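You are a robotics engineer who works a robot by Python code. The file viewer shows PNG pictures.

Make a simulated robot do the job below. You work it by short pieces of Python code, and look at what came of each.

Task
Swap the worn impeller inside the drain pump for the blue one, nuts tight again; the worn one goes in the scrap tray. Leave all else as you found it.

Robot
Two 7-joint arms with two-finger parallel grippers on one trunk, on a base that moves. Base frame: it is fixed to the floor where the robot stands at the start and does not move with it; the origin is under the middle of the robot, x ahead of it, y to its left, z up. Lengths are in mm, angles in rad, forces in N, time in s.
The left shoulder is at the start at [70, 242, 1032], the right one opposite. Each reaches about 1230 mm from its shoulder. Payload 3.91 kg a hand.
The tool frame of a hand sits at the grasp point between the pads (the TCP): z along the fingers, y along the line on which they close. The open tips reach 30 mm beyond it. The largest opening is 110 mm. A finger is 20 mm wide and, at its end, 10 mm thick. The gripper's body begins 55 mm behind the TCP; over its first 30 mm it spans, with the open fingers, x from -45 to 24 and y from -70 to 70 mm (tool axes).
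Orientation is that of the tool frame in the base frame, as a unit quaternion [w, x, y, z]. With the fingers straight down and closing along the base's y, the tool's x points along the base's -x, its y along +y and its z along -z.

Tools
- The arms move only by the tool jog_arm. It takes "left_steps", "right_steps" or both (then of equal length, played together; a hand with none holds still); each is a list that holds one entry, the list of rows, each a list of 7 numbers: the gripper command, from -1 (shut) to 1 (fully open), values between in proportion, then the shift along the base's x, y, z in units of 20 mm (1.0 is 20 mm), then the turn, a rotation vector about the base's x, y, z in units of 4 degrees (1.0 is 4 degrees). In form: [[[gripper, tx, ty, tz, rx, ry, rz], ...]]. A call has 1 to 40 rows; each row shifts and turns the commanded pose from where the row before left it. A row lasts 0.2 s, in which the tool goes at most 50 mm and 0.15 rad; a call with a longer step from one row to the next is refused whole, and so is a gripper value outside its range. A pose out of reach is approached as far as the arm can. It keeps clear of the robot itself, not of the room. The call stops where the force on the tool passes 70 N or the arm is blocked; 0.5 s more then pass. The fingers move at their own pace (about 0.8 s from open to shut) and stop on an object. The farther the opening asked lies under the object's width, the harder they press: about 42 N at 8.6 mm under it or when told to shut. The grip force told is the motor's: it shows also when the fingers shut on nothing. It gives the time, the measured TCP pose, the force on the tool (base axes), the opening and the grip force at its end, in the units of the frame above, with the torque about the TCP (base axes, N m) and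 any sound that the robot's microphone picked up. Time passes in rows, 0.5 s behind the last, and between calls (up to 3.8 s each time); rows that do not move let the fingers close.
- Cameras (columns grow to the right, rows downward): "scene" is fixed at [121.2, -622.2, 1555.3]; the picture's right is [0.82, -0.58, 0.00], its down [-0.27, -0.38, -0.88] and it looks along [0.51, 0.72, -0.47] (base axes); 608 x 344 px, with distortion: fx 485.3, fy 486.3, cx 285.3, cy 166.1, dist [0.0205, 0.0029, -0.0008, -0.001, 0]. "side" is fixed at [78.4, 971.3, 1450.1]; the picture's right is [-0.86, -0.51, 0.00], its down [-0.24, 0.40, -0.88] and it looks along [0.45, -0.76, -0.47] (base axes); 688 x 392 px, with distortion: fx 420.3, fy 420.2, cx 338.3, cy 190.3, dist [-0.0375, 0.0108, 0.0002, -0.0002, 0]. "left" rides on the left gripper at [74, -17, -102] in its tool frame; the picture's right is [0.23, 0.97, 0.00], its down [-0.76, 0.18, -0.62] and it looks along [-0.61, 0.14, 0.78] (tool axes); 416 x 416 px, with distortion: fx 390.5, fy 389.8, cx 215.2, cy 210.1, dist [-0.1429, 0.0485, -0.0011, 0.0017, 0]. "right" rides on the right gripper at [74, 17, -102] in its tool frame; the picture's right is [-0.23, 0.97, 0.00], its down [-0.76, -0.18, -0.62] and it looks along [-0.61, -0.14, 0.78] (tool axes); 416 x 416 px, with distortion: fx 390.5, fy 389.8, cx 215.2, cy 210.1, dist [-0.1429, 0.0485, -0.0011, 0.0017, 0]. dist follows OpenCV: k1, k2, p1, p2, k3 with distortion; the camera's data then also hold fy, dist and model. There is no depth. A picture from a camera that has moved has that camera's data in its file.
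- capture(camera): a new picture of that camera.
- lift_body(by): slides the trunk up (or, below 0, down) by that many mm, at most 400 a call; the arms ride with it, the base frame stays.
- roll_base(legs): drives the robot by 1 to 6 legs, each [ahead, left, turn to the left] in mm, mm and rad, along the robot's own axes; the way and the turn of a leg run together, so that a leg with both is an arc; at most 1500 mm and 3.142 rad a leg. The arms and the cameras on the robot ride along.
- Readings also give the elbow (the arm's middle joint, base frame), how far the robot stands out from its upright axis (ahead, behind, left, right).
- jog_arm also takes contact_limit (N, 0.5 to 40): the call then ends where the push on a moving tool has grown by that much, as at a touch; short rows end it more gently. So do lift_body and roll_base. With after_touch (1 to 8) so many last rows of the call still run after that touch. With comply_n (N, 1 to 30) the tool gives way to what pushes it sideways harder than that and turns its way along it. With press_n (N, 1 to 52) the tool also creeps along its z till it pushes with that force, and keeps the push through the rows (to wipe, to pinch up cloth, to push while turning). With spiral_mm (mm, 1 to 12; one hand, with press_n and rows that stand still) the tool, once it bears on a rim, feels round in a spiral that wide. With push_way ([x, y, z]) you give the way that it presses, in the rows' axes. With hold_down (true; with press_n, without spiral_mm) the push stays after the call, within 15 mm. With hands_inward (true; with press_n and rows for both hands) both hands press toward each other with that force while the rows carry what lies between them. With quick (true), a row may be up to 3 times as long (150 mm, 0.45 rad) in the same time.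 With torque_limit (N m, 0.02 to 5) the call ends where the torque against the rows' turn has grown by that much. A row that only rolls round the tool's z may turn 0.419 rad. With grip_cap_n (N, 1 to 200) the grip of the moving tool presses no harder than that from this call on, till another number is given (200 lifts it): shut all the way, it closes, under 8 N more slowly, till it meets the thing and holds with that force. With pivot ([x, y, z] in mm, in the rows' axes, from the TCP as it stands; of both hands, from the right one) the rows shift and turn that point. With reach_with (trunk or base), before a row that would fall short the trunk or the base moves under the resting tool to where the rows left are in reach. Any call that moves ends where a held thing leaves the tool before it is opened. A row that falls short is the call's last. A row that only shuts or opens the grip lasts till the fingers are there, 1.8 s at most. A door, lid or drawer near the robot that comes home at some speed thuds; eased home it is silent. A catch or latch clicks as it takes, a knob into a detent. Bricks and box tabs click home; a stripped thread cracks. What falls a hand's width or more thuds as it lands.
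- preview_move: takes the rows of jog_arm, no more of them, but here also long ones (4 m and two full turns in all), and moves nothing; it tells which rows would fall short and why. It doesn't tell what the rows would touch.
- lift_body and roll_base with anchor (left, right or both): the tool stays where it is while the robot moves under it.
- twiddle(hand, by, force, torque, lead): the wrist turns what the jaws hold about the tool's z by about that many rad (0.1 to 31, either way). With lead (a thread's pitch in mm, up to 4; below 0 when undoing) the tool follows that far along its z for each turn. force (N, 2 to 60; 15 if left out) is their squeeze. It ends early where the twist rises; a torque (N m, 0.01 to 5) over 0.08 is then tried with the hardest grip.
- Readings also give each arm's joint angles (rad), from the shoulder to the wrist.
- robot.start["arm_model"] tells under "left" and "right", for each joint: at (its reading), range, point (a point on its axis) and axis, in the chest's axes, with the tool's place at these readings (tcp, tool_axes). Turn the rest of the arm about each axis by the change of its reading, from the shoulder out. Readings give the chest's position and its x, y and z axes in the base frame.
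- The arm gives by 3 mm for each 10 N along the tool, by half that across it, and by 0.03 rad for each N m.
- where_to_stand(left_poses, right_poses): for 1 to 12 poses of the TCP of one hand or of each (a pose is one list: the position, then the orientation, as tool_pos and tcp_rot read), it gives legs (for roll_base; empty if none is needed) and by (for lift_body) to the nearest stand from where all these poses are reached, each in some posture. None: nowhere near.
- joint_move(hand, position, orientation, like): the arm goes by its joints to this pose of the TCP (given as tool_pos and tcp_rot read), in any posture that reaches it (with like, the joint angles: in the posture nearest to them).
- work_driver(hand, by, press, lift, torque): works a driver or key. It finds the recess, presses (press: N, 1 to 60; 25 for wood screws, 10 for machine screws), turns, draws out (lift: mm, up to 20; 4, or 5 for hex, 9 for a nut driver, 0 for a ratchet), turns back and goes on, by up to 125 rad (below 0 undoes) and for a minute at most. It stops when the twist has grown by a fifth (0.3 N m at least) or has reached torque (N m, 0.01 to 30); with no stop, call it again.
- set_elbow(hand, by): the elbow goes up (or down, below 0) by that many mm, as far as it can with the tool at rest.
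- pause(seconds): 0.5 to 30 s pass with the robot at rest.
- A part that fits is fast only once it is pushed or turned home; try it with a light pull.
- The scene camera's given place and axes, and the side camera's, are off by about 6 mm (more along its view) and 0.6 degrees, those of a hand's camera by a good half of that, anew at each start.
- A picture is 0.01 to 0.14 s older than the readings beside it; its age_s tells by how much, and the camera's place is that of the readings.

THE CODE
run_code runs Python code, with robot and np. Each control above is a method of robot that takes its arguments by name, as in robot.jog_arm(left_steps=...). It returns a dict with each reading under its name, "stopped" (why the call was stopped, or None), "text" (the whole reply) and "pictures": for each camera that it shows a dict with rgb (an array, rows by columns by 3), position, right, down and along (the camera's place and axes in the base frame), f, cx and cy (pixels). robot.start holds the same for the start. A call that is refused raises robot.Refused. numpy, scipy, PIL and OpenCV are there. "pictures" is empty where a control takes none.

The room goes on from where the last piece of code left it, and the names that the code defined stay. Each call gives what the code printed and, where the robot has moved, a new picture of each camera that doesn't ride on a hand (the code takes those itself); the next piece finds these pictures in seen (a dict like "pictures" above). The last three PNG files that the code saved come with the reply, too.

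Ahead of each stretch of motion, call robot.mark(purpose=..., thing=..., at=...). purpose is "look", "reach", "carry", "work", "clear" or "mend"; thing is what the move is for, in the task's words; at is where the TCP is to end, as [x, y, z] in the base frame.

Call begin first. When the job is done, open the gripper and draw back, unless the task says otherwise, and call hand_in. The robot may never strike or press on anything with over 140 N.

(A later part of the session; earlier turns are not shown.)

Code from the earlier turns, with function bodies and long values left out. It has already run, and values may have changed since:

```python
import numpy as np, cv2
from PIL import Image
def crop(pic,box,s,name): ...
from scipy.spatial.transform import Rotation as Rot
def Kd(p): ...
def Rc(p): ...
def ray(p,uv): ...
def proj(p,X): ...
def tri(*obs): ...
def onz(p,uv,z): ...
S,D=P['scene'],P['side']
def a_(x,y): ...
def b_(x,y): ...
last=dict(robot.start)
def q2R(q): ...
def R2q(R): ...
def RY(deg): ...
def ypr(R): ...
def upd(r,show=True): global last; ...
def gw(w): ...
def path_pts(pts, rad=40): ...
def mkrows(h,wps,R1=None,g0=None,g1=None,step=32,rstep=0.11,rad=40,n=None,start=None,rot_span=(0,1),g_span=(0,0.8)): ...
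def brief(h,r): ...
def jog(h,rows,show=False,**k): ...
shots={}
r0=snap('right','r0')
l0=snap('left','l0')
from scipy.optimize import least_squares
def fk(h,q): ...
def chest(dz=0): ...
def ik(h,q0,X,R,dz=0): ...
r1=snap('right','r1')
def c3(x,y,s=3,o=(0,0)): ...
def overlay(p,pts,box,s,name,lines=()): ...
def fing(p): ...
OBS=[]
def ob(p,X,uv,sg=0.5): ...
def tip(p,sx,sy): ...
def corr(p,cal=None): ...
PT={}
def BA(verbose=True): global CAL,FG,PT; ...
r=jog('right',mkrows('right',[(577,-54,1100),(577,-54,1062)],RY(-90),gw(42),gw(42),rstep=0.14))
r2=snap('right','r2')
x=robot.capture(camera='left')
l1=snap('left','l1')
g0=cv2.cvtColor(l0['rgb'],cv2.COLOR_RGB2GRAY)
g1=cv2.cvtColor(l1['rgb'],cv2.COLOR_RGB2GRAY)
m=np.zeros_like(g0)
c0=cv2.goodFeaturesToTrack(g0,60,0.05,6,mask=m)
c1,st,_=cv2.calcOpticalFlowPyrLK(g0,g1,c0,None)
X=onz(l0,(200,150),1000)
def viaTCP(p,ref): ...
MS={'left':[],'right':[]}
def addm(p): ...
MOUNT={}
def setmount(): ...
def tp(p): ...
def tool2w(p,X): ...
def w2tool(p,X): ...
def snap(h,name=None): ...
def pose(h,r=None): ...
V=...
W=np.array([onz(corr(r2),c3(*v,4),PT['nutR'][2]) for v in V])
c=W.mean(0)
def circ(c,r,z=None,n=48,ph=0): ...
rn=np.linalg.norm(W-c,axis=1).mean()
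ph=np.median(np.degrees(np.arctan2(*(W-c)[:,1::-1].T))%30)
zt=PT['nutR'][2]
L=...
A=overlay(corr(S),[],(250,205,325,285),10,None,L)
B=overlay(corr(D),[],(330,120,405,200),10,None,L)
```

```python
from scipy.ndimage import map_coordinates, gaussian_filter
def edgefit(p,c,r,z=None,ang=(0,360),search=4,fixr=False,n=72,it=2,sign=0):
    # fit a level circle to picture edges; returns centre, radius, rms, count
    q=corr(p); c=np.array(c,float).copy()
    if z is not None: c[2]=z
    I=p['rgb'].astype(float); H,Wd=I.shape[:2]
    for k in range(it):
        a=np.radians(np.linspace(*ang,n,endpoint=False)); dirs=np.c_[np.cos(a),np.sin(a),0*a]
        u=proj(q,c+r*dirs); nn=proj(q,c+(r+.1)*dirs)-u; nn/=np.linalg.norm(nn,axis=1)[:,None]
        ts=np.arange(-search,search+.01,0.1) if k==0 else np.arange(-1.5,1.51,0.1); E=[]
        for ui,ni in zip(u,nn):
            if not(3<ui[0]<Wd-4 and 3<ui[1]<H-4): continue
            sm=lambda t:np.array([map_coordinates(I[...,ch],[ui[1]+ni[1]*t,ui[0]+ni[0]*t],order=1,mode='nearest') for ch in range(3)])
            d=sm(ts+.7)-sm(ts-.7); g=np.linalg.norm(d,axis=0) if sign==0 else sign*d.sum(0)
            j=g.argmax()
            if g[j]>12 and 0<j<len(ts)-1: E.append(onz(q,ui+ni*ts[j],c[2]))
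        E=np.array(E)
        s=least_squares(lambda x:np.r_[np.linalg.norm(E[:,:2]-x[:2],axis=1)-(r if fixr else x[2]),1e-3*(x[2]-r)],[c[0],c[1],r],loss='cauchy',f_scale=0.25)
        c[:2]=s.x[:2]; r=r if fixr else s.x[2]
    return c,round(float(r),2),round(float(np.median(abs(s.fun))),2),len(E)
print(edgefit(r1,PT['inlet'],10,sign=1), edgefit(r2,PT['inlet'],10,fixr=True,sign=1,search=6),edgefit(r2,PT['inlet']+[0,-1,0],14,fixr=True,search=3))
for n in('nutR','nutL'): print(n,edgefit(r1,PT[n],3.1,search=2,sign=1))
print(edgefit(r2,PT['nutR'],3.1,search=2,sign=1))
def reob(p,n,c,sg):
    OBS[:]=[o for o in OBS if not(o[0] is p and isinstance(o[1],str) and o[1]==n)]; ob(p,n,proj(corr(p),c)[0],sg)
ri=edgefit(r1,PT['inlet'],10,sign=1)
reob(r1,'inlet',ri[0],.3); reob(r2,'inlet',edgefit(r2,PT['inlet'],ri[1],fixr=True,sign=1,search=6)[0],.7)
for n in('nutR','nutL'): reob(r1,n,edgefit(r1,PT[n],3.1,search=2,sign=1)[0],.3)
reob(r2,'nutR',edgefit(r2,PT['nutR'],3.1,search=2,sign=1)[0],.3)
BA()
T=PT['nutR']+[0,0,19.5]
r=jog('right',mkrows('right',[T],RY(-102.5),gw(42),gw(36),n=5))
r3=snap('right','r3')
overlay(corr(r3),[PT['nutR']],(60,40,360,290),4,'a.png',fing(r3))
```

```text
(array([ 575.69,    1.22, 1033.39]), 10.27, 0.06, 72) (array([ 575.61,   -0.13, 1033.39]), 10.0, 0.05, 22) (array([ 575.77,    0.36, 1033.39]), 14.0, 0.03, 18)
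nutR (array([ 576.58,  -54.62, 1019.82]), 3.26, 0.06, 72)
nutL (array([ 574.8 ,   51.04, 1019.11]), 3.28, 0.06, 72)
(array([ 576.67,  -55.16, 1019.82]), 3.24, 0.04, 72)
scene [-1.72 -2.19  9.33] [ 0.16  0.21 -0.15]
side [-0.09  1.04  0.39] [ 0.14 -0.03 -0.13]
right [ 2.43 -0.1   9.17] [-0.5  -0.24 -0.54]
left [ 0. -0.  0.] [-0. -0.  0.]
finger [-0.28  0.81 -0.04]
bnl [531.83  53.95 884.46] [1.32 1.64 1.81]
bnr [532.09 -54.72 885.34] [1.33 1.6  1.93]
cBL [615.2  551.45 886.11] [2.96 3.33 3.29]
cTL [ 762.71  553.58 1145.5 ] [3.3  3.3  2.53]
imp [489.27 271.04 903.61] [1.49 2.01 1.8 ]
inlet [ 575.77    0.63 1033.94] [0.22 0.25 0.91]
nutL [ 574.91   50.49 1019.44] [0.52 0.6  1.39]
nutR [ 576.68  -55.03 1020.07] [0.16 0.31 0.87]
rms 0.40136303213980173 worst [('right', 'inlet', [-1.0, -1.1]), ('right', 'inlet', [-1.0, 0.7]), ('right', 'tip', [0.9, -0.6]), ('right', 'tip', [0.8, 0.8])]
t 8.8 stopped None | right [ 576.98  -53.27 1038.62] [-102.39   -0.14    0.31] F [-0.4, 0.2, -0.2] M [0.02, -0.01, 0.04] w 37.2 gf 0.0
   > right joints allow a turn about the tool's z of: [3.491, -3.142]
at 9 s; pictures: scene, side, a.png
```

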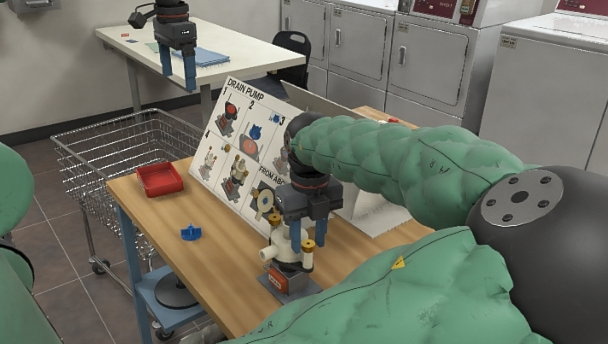

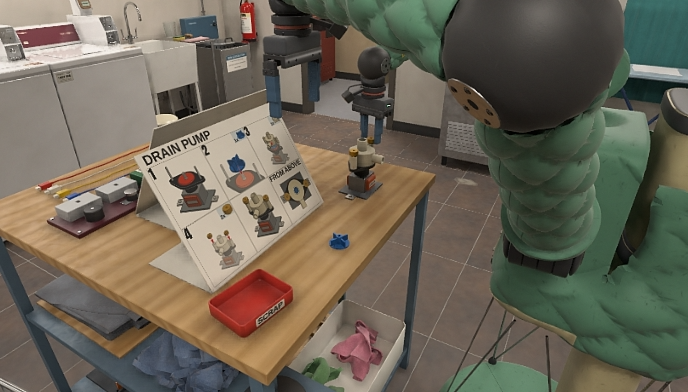

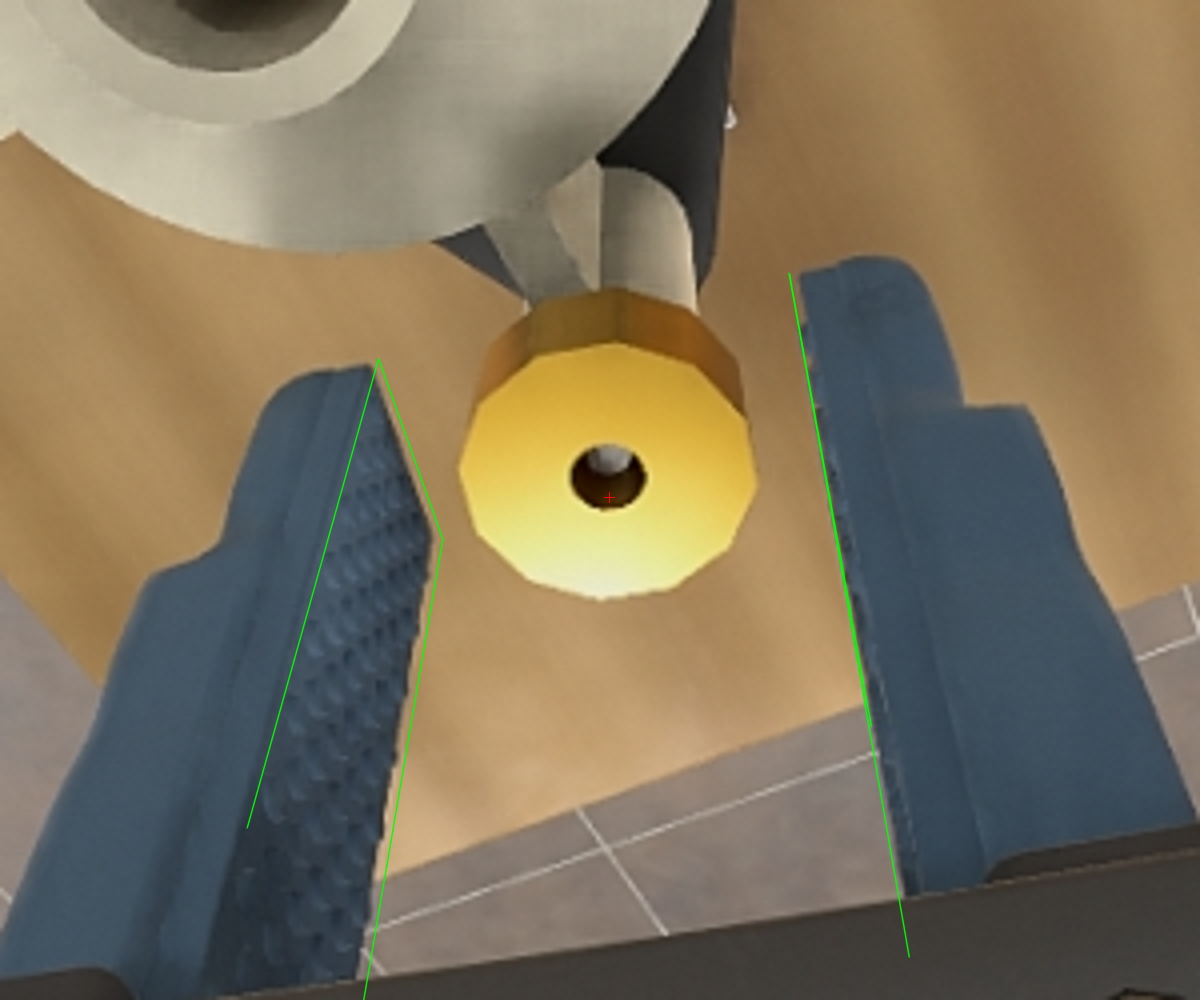

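```python
print(r3['tcp'],tp(r3)[0])
def polyfit(p,c,r,ph,search=4,q=None,skip=()):
    q=q or corr(p); c=np.array(c,float).copy(); I=p['rgb'].astype(float); H,Wd=I.shape[:2]
    for k in range(3):
        Vv=circ(c,r,n=12,ph=ph); E=[];idx=[]
        ts=np.arange(-search,search+.01,0.1) if k==0 else np.arange(-1.5,1.51,0.1)
        for i in range(12):
            if i in skip: continue
            for t in (.25,.37,.5,.63,.75):
                X=Vv[i]*(1-t)+Vv[i+1]*t; ui=proj(q,X)[0]; e=np.diff(proj(q,Vv[i:i+2]),axis=0)[0]; ni=np.array([e[1],-e[0]])/np.linalg.norm(e)
                if not(3<ui[0]<Wd-4 and 3<ui[1]<H-4): continue
                sm=lambda t:np.array([map_coordinates(I[...,ch],[ui[1]+ni[1]*t,ui[0]+ni[0]*t],order=1,mode='nearest') for ch in range(3)])
                g=np.linalg.norm(sm(ts+.7)-sm(ts-.7),axis=0); j=g.argmax()
                if g[j]>12 and 0<j<len(ts)-1: E.append(onz(q,ui+ni*ts[j],c[2])); idx.append(i)
        E=np.array(E); idx=np.array(idx)
        def f(x):
            a=np.radians(x[3]+15+30*idx); return (E[:,0]-x[0])*np.cos(a)+(E[:,1]-x[1])*np.sin(a)-x[2]*np.cos(np.pi/12)
        s=least_squares(f,[c[0],c[1],r,ph],loss='cauchy',f_scale=.2); c[:2]=s.x[:2]; r,ph=s.x[2:]
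    return c,r,ph,np.median(abs(s.fun)),len(E)
def nutin(p,uv,ph,z,R=13.0,**k):
    q=corr(p); c,r,ph,e,n=polyfit(p,onz(q,uv,z),R,ph,**k); X=q['position']+(c-q['position'])*R/r
    print('nut world',X,'in tool',w2tool(p,X),'ph %.1f r %.2f err %.2f n %d'%(ph%30,r,e,n)); return X,ph
nutin(r1,c3(662,221),2.5,1020); nutin(r2,c3(840,508,4),2.5,1020); nutin(r3,c3(608,477,4,(60,40)),2.5,1020)
for ph in (0,10,20): nutin(r1,c3(1186,106),ph,1020,search=2)
```

```text
[ 578.3  -53.2 1038.3] [ 576.98  -53.27 1038.62]
nut world [ 576.73  -54.95 1020.04] in tool [-12.8    1.08 138.27] ph 0.9 r 13.00 err 0.11 n 55
nut world [ 576.56  -55.48 1019.27] in tool [ 0.37 -0.73 42.55] ph 0.7 r 12.93 err 0.05 n 59
nut world [ 577.01  -54.01 1018.63] in tool [-0.83  0.16 19.98] ph 0.9 r 12.85 err 0.04 n 60
nut world [ 575.07   50.62 1019.12] in tool [-11.1  106.65 139.17] ph 0.1 r 12.95 err 0.06 n 46
nut world [ 575.06   50.61 1019.14] in tool [-11.09 106.64 139.15] ph 0.1 r 12.95 err 0.06 n 46
nut world [ 575.07   50.63 1019.1 ] in tool [-11.1  106.65 139.2 ] ph 0.6 r 12.95 err 0.08 n 47
at 9 s; pictures: none, as the robot has not moved
```

```python
robot.mark(purpose='work',thing='undo the right nut',at=[577,-54,1045])
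r=upd(robot.twiddle(hand='right',by=-31,force=20,torque=1.0,lead=-1.0))
r4=snap('right','r4'); print(tp(r4)[0],ypr(tp(r4)[1]))
overlay(corr(r4),[PT['nutR']],(60,40,360,290),4,'a.png',fing(r4))
```

```text
time_s: 74.0
left_tool_pos: [532.5, 357.6, 1249.9]
left_tcp_rot: [-0.001, 0.0, 1.0, 0.0]
left_force: [0.1, -0.5, 0.1]
left_mean force: [-0.04, 0.24, -0.03]
left_moment: [0.02, -0.01, 0.0]
left_gripper_width: 109.9
left_finger_force: 0.0
left_joint angles: [-0.021, 2.292, 0.492, 2.016, 2.4, -1.587, 0.651]
left_elbow: [112.6, 636.5, 1408.1]
right_tool_pos: [577.2, -55.0, 1043.4]
right_tcp_rot: [0.003, -0.502, 0.865, 0.004]
right_force: [0.6, 0.4, 0.5]
right_mean force: [0.0, 0.0, -1.08]
right_moment: [0.0, 0.02, 0.04]
right_gripper_width: 38.5
right_finger_force: 0.1
right_joint angles: [1.477, 0.565, -1.03, 2.136, -1.374, 2.012, -2.601]
right_elbow: [545.3, -505.3, 1012.8]
trunk travel left (down, up): [-482.0, 458.0]
robot x, y, heading: [1.5, -0.5, -0.001]
stands out: [651.0, 270.0, 740.0, 596.0]
chest position: [7.4, 0.5, 1037.3]
chest axes: [[1.0, 0.0, -0.0072], [0.0, 1.0, -0.0017], [0.0072, 0.0017, 1.0]]
fingers rolled: -24.784
strokes: 9
[ 576.65  -54.21 1043.86] [60.24 -0.09  0.53]
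at 74 s; pictures: scene, side, a.png
```

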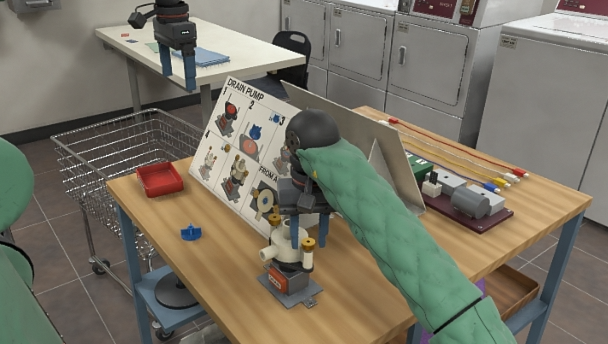

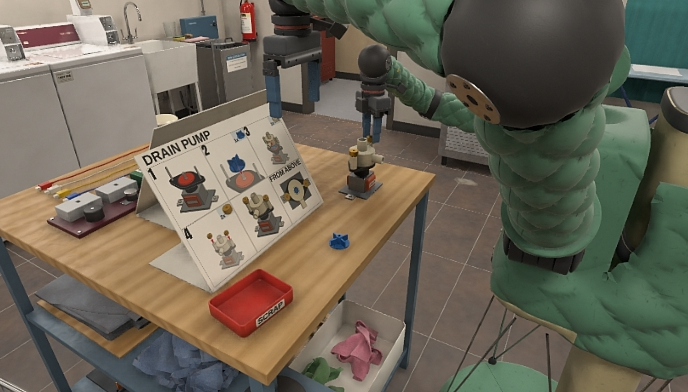

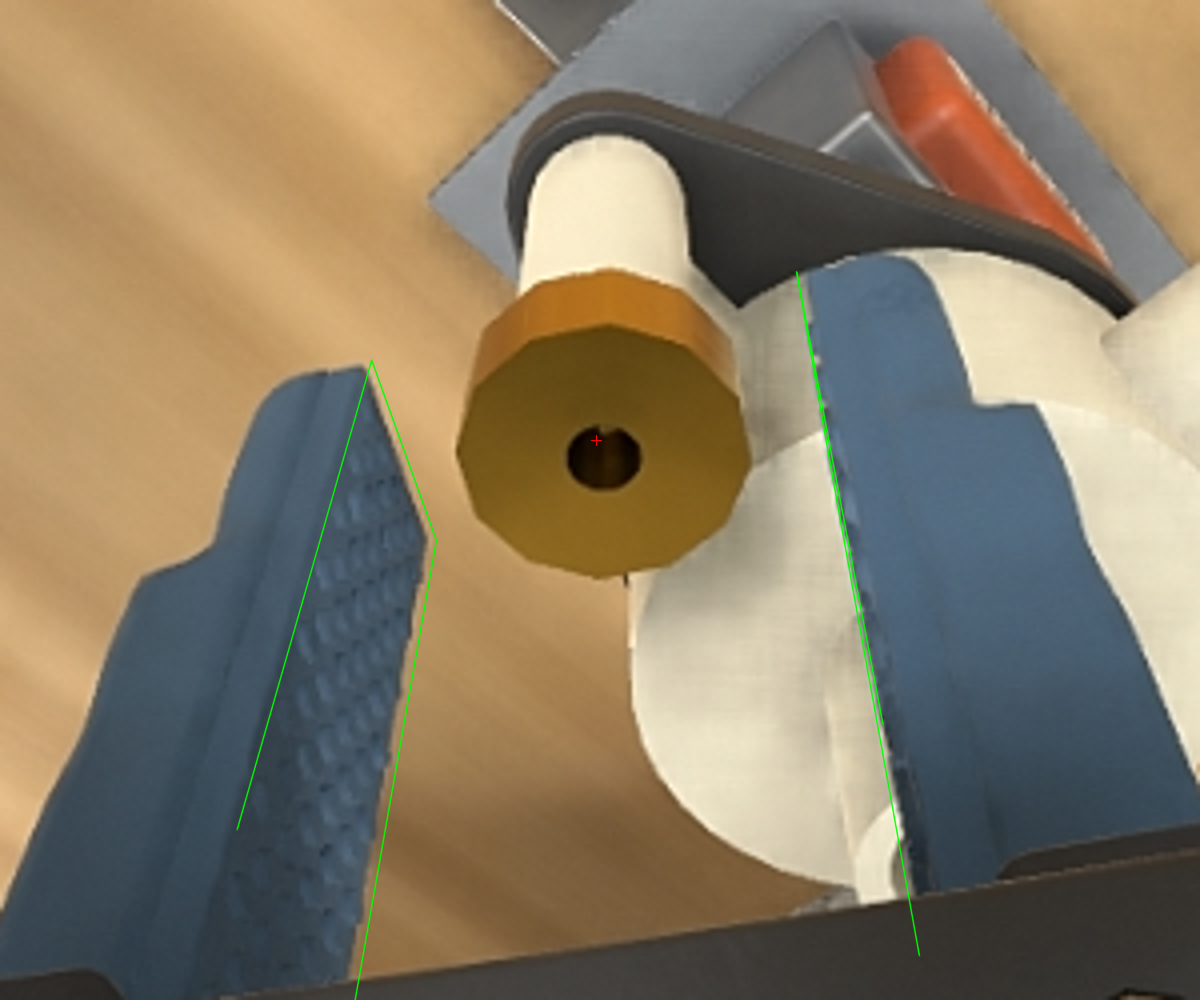

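```python
print(r['stopped']); nutin(r4,c3(604,457,4,(60,40)),15,1023)
r=upd(robot.twiddle(hand='right',by=-31,force=20,torque=1.0,lead=-1.0))
r5=snap('right','r5'); print(tp(r5)[0],ypr(tp(r5)[1]))
overlay(corr(r5),[PT['nutR']],(60,40,360,290),4,'a.png',fing(r5))
```

```text
None
nut world [ 576.64  -54.14 1022.07] in tool [ 0.13 -0.03 21.79] ph 15.1 r 12.90 err 0.05 n 59
time_s: 125.8
left_tool_pos: [532.8, 357.4, 1249.2]
left_tcp_rot: [-0.001, 0.0, 1.0, 0.0]
left_force: [0.3, 0.1, 0.1]
left_moment: [-0.02, 0.0, -0.03]
left_gripper_width: 109.9
left_finger_force: 0.1
left_joint angles: [-0.023, 2.29, 0.492, 2.018, 2.398, -1.583, 0.651]
left_elbow: [112.7, 637.7, 1405.4]
right_tool_pos: [576.7, -54.9, 1051.4]
right_tcp_rot: [0.004, -0.505, 0.863, 0.008]
right_force: [0.2, 0.9, 0.1]
right_moment: [0.01, 0.03, 0.01]
right_gripper_width: 24.5
right_finger_force: 42.1
right_joint angles: [1.541, 0.59, -1.093, 2.131, -1.34, 1.951, -2.62]
right_elbow: [539.2, -515.4, 1041.7]
trunk travel left (down, up): [-484.0, 456.0]
robot x, y, heading: [1.5, -0.5, -0.001]
stands out: [649.0, 270.0, 740.0, 606.0]
chest position: [8.5, 1.5, 1038.1]
chest axes: [[1.0, -0.0001, -0.0074], [0.0, 1.0, -0.0016], [0.0074, 0.0016, 1.0]]
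fingers rolled: -12.566
strokes: 7
stopped: it has come off its thread and is still held
[ 575.61  -53.21 1052.47] [60.65  0.04  1.05]
at 126 s; pictures: scene, side, a.png
```

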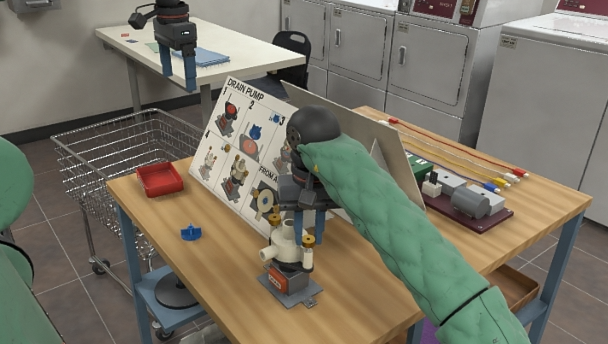

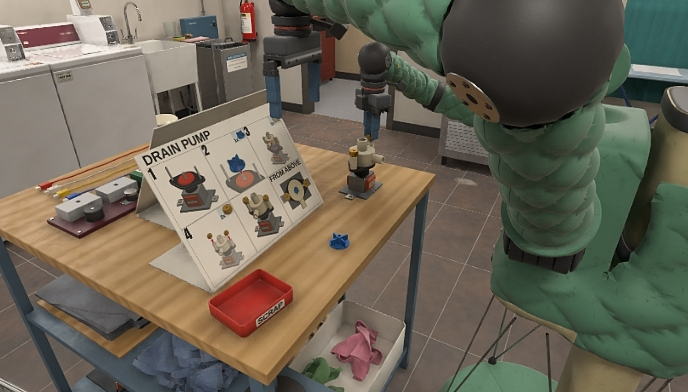

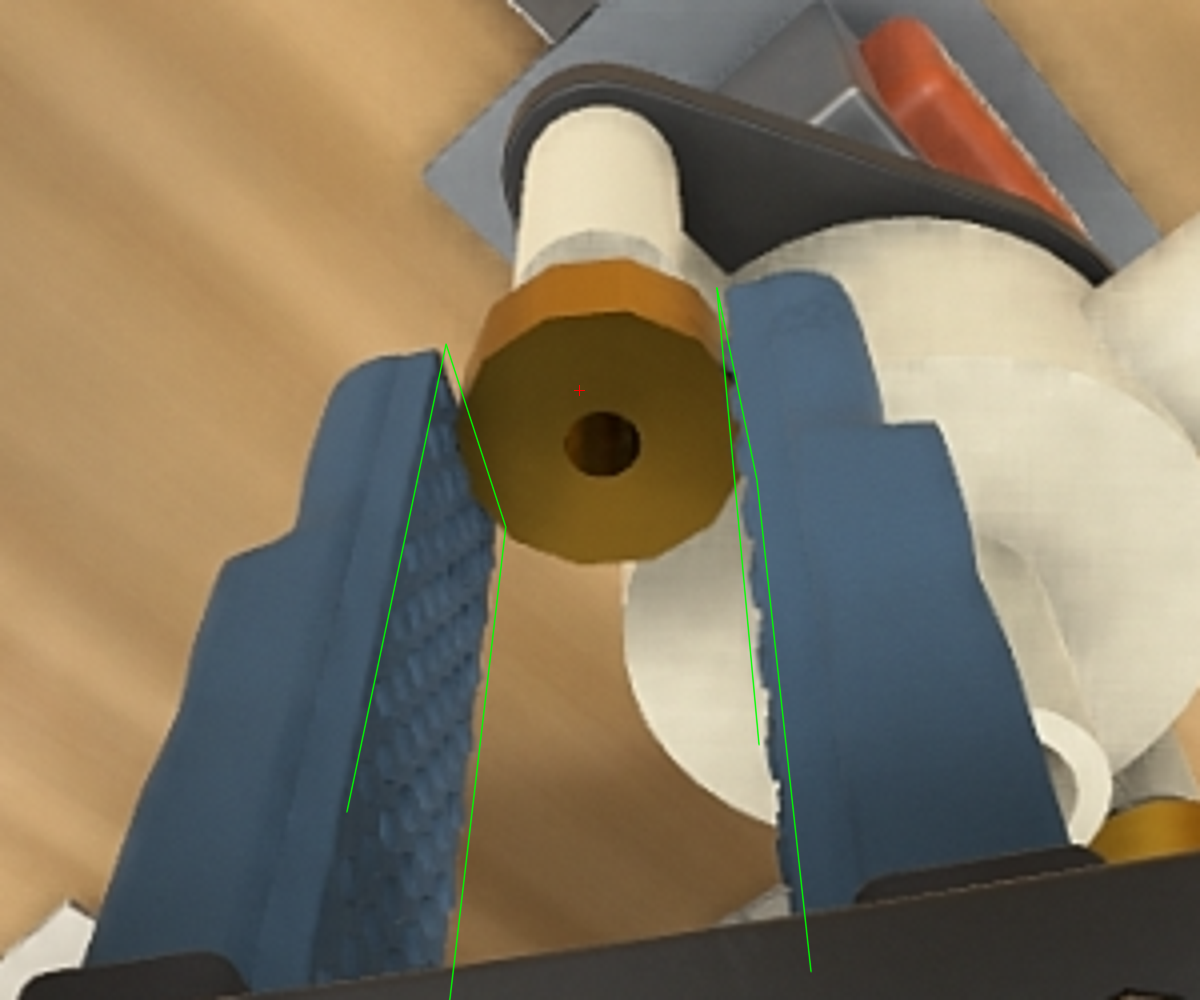

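```python
X,ph=nutin(r5,c3(602,443,4,(60,40)),0,1028,skip=())
def pose(h,r=None):
    p=snap(h); t,R=tp(p); return (t+p['tcp'])/2,Rot.concatenate([R,p['R']]).mean()
robot.mark(purpose='carry',thing='right nut, to the table beside the pump',at=[665,-135,917])
p0,_=pose('right')
rows=mkrows('right',[p0+[0,0,22],(665,-135,1074),(665,-135,928)],RY(10),-1,-1,rad=[12,70],rot_span=(0.1,0.8))
print(robot.preview_move(right_steps=[rows])['text'])
r=jog('right',rows)
r6=snap('right','r6')
r=jog('right',[[-1,0,0,-0.1,0,0,0]]*10,contact_limit=3)
r7=snap('right','r7')
crop(r7,(0,0,416,310),3,'a.png')
```

```text
nut world [ 574.8   -53.9  1030.48] in tool [ 1.34  0.17 21.97] ph 10.0 r 13.28 err 0.07 n 54
every row is in reach
t 127.1 stopped stopped in row 6 (right hand): the held thing left the tool; the commanded pose is now the measured one | right [ 612.4   -87.38 1073.92] [49.64  0.33  0.83] F [-0.8, -0.1, -0.2] M [0.02, 0.0, 0.0] w 0.2 gf 32.7
   > right joints allow a turn about the tool's z of: [6.109, -0.349]
   > heard: thud
   > stopped in row 6 (right hand): the held thing left the tool; the commanded pose is now the measured one
t 129.6 stopped None | right [ 613.7   -87.38 1053.89] [49.67  0.24  0.74] F [0.7, -0.1, 0.4] M [-0.01, 0.0, 0.01] w 0.2 gf 33.1
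   > right joints allow a turn about the tool's z of: [6.109, -0.349]
at 130 s; pictures: scene, side, a.png
```

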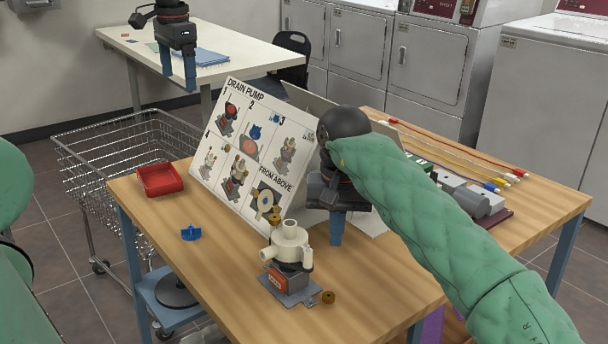

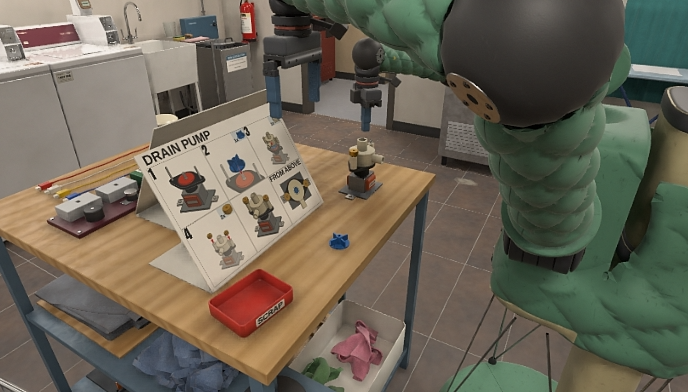

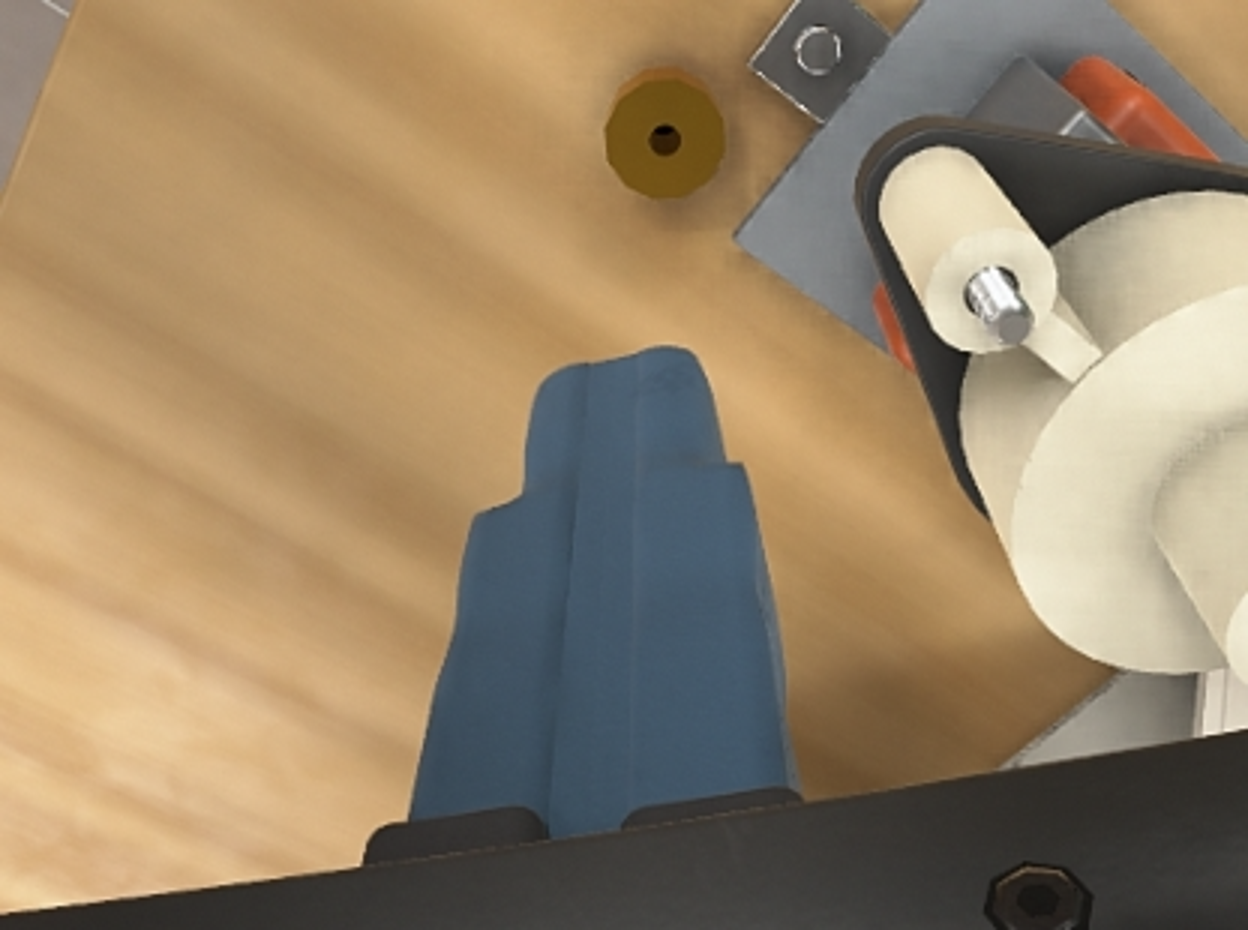

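```python
s7=snap('scene','s7'); d7=snap('side','d7')
for ph in (0,10,20): nutin(r7,c3(664,140),ph,894,search=2)
stud=np.array([576.7,-54.8])
L=[circ([*stud,z],3) for z in (1008,1016)]+[circ([*stud,1008],9)]+[circ([*stud,966],9)]
A=overlay(corr(r7),[],(270,20,390,140),7,None,L);B=overlay(corr(r6),[],(260,0,380,120),7,None,L)
Image.fromarray(np.hstack([A,B])).save('a.png')
overlay(corr(s7),[],(250,205,350,320),9,'b.png',L)
crop(r5,(150,80,280,200),9,'c.png')
print(np.cumsum(np.array(rows)[:,1:4]*20,axis=0))
```

```text
nut world [611.46 -81.51 897.93] in tool [ -1.94   4.   156.81] ph 24.8 r 13.20 err 0.07 n 60
nut world [611.32 -81.72 898.64] in tool [ -1.7    3.98 156.1 ] ph 28.9 r 13.24 err 0.10 n 60
nut world [611.42 -81.54 898.08] in tool [ -1.9    4.02 156.66] ph 25.5 r 13.21 err 0.07 n 60
[[   0.      0.      2.7 ]
 [   0.02   -0.02   10.8 ]
 [   5.1    -4.65   21.28]
 [  19.02  -17.33   22.01]
 [  34.99  -31.87   22.03]
 [  50.94  -46.41   21.6 ]
 [  66.33  -60.43   16.22]
 [  78.67  -71.68    2.85]
 [  85.78  -78.15  -16.32]
 [  88.56  -80.68  -37.54]
 [  88.84  -80.94  -59.14]
 [  88.84  -80.94  -80.74]
 [  88.84  -80.94  -99.64]
 [  88.84  -80.94 -113.14]
 [  88.84  -80.94 -121.24]
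 [  88.84  -80.94 -123.94]]
at 130 s; pictures: a.png, b.png, c.png
```

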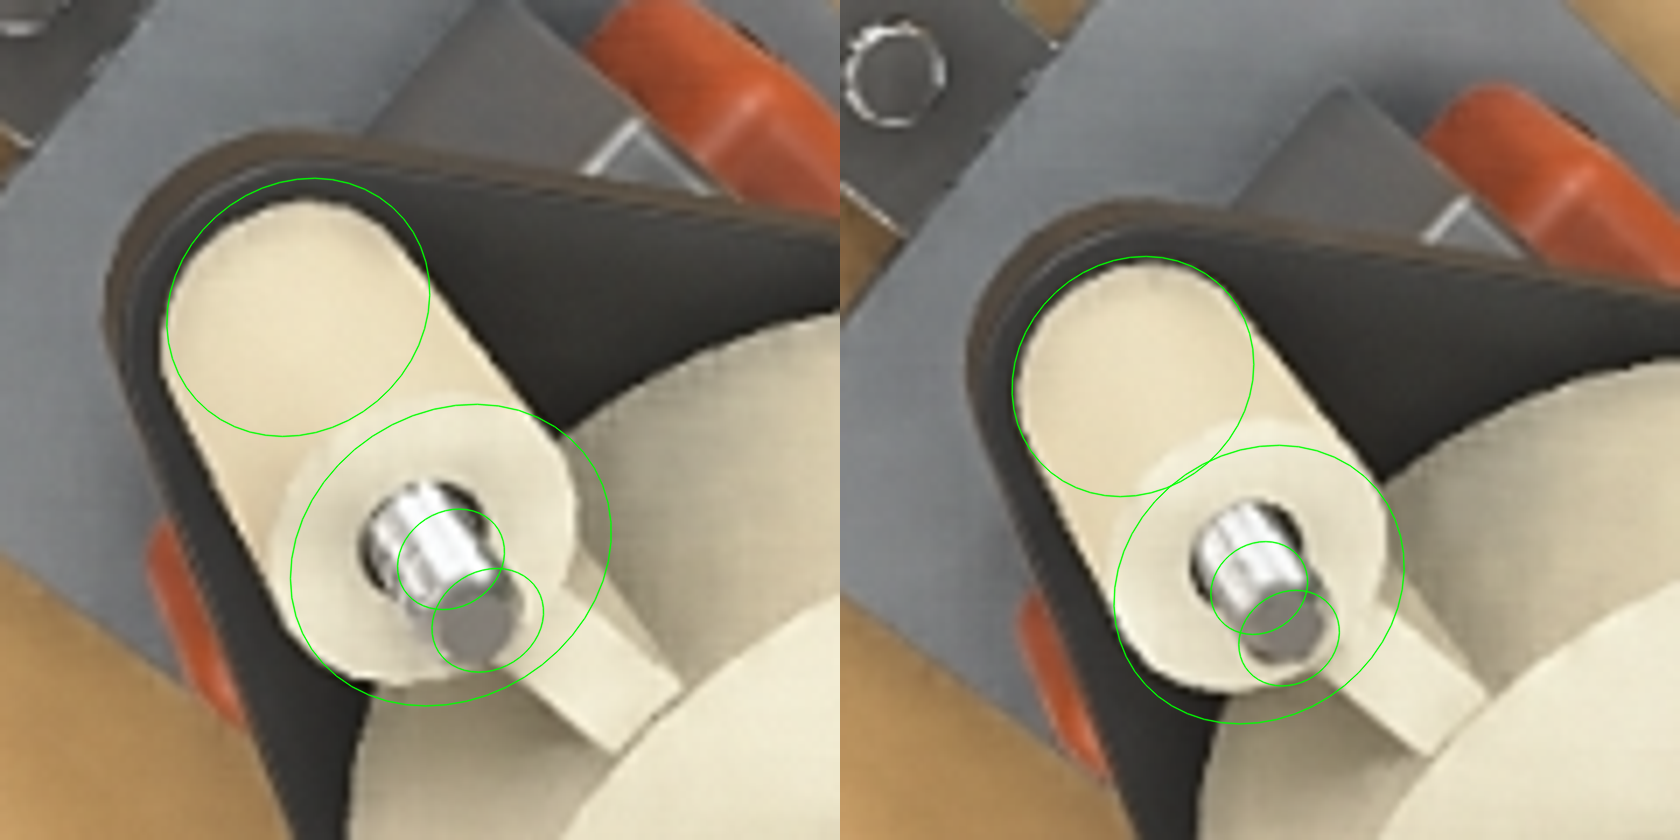

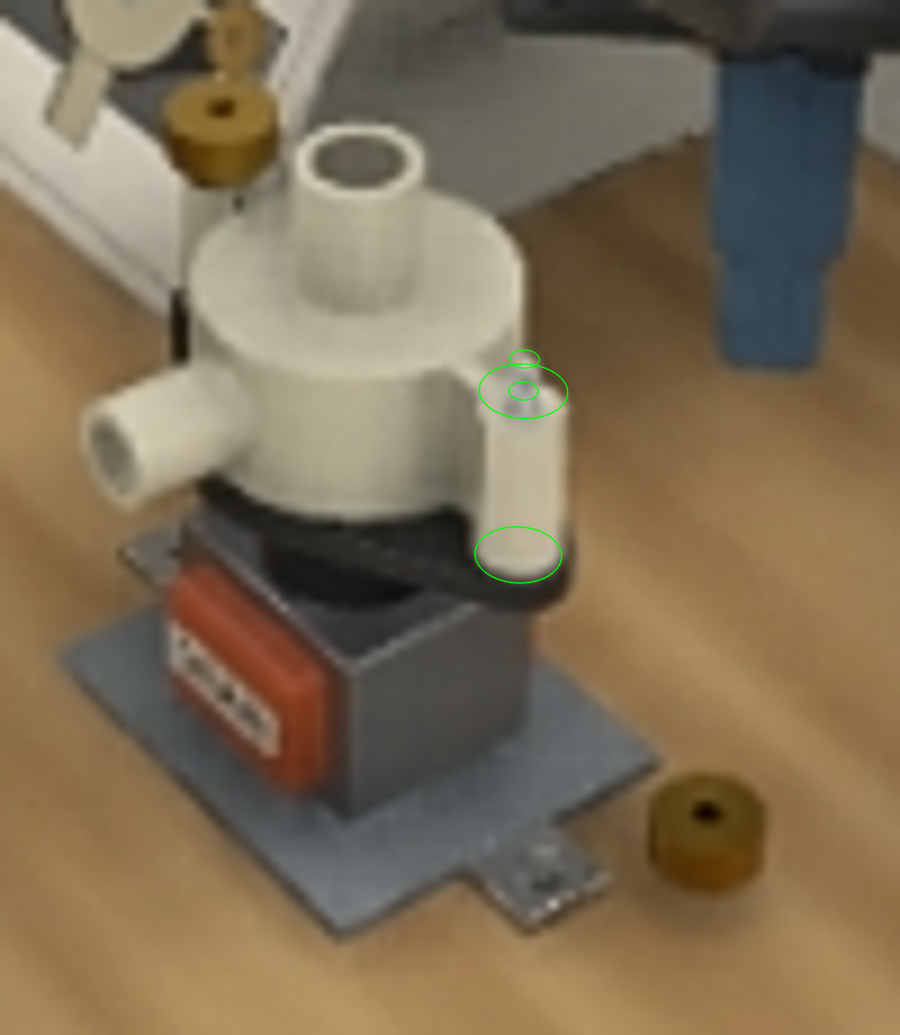

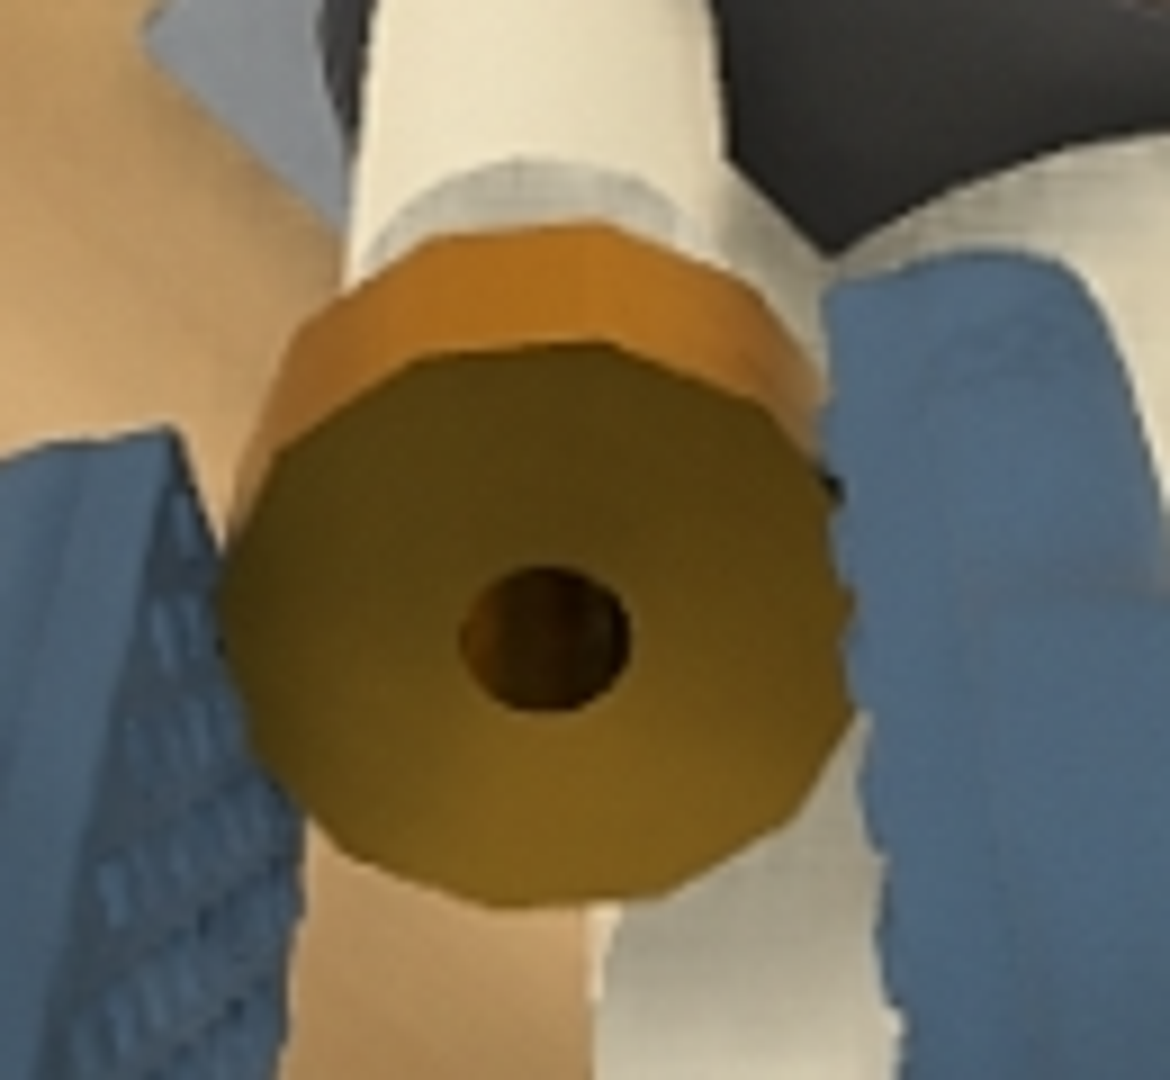

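```python
def onplane_tool(p,uv,ax,val):
    o,v=ray(corr(p),uv); t,R=tp(p); o=R.inv().apply(o-t); v=R.inv().apply(v); return o+v*(val-o[ax])/v[ax]
for uv in [(1072,428),(1150,410),(1195,432),(1240,558),(1308,558),(1365,700),(1495,970),(1075,483),(1080,520),(581,530),(480,570),(430,710),(357,743),(297,905),(180,1145)]:
    print(uv,onplane_tool(r1,c3(*uv,4),0,9.75))
for uv in [(593,603),(565,612),(603,628)]: print(onplane_tool(r1,c3(*uv,4),1,-r1['w']/2))
crop(r0,(330,70,416,200),9,'a.png'); crop(r0,(0,140,100,300),8,'b.png')
```

```text
(1072, 428) [ 9.75 22.32 29.76]
(1150, 410) [ 9.75 29.15 30.3 ]
(1195, 432) [ 9.75 32.07 24.43]
(1240, 558) [ 9.75 31.8   2.98]
(1308, 558) [ 9.75 36.32  1.29]
(1365, 700) [  9.75  35.95 -16.57]
(1495, 970) [  9.75  36.66 -40.78]
(1075, 483) [ 9.75 21.51 19.43]
(1080, 520) [ 9.75 21.26 13.09]
(581, 530) [  9.75 -22.18  29.77]
(480, 570) [  9.75 -31.21  26.14]
(430, 710) [  9.75 -30.54   3.66]
(357, 743) [  9.75 -36.08   0.96]
(297, 905) [  9.75 -35.14 -18.27]
(180, 1145) [  9.75 -36.36 -39.2 ]
[  5.6  -21.45  23.4 ]
[  9.35 -21.45  15.69]
[  2.88 -21.45  23.54]
at 130 s; pictures: a.png, b.png
```

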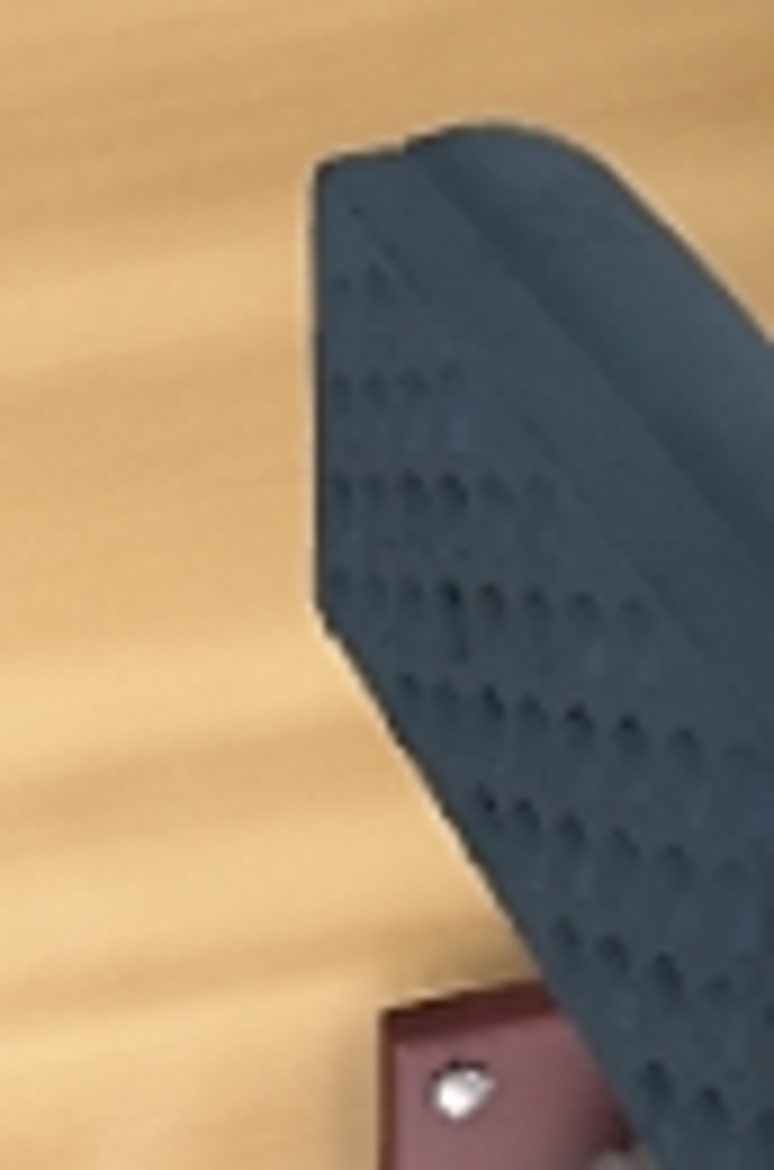

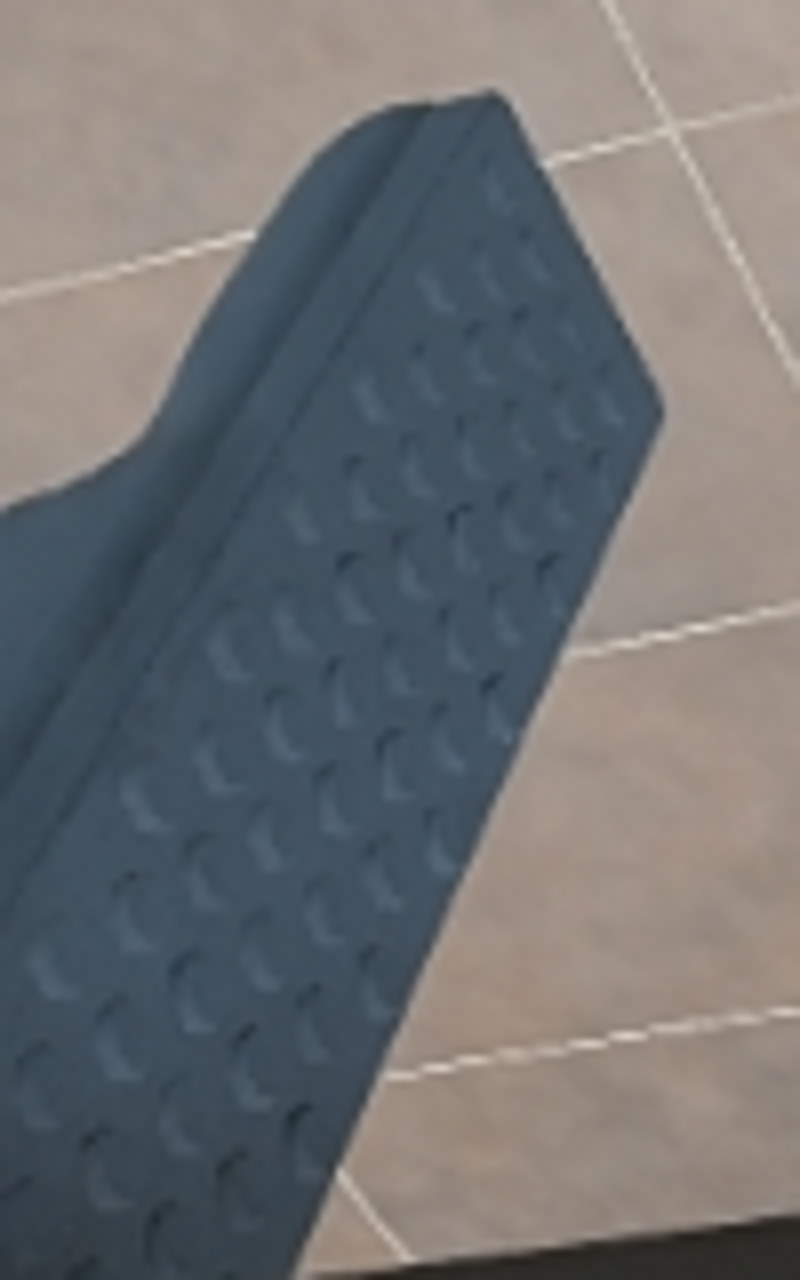

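```python
class Halt(Exception): pass
def go(h,rows,**k):
    r=jog(h,rows,**k)
    if r['stopped'] and 'contact_limit' not in k: raise Halt(r['stopped'])
    return r
robot.mark(purpose='reach',thing='left nut of the drain pump',at=[575,50.5,1037])
rows=mkrows('right',[(610,-65,1088),(575,50.6,1088),(575,50.6,1058)],RY(-119.7),-1,gw(34),rad=[25,22],rstep=0.148,g_span=(0,0.5))
print(len(rows),np.abs(np.array(rows)[:,6]).max()*4)
r=go('right',rows)
r8=snap('right','r8')
uv=proj(corr(r8),PT['nutL'])[0]
X,ph=nutin(r8,uv,0.3,1019.4,search=8)
overlay(corr(r8),[X],(60,0,360,250),4,'a.png',fing(r8)+[circ(X,13,n=12,ph=ph)])
```

```text
27 8.360172192568282
t 135.3 stopped None | right [ 574.32   49.57 1057.15] [-119.52    0.03   -0.46] F [-0.5, 0.3, -0.8] M [-0.01, -0.01, -0.01] w 33.5 gf 0.1
   > right joints allow a turn about the tool's z of: [3.316, -3.491]
nut world [ 574.8    51.15 1018.25] in tool [ 1.93 -0.12 38.93] ph 29.3 r 12.89 err 0.06 n 58
at 135 s; pictures: scene, side, a.png
```

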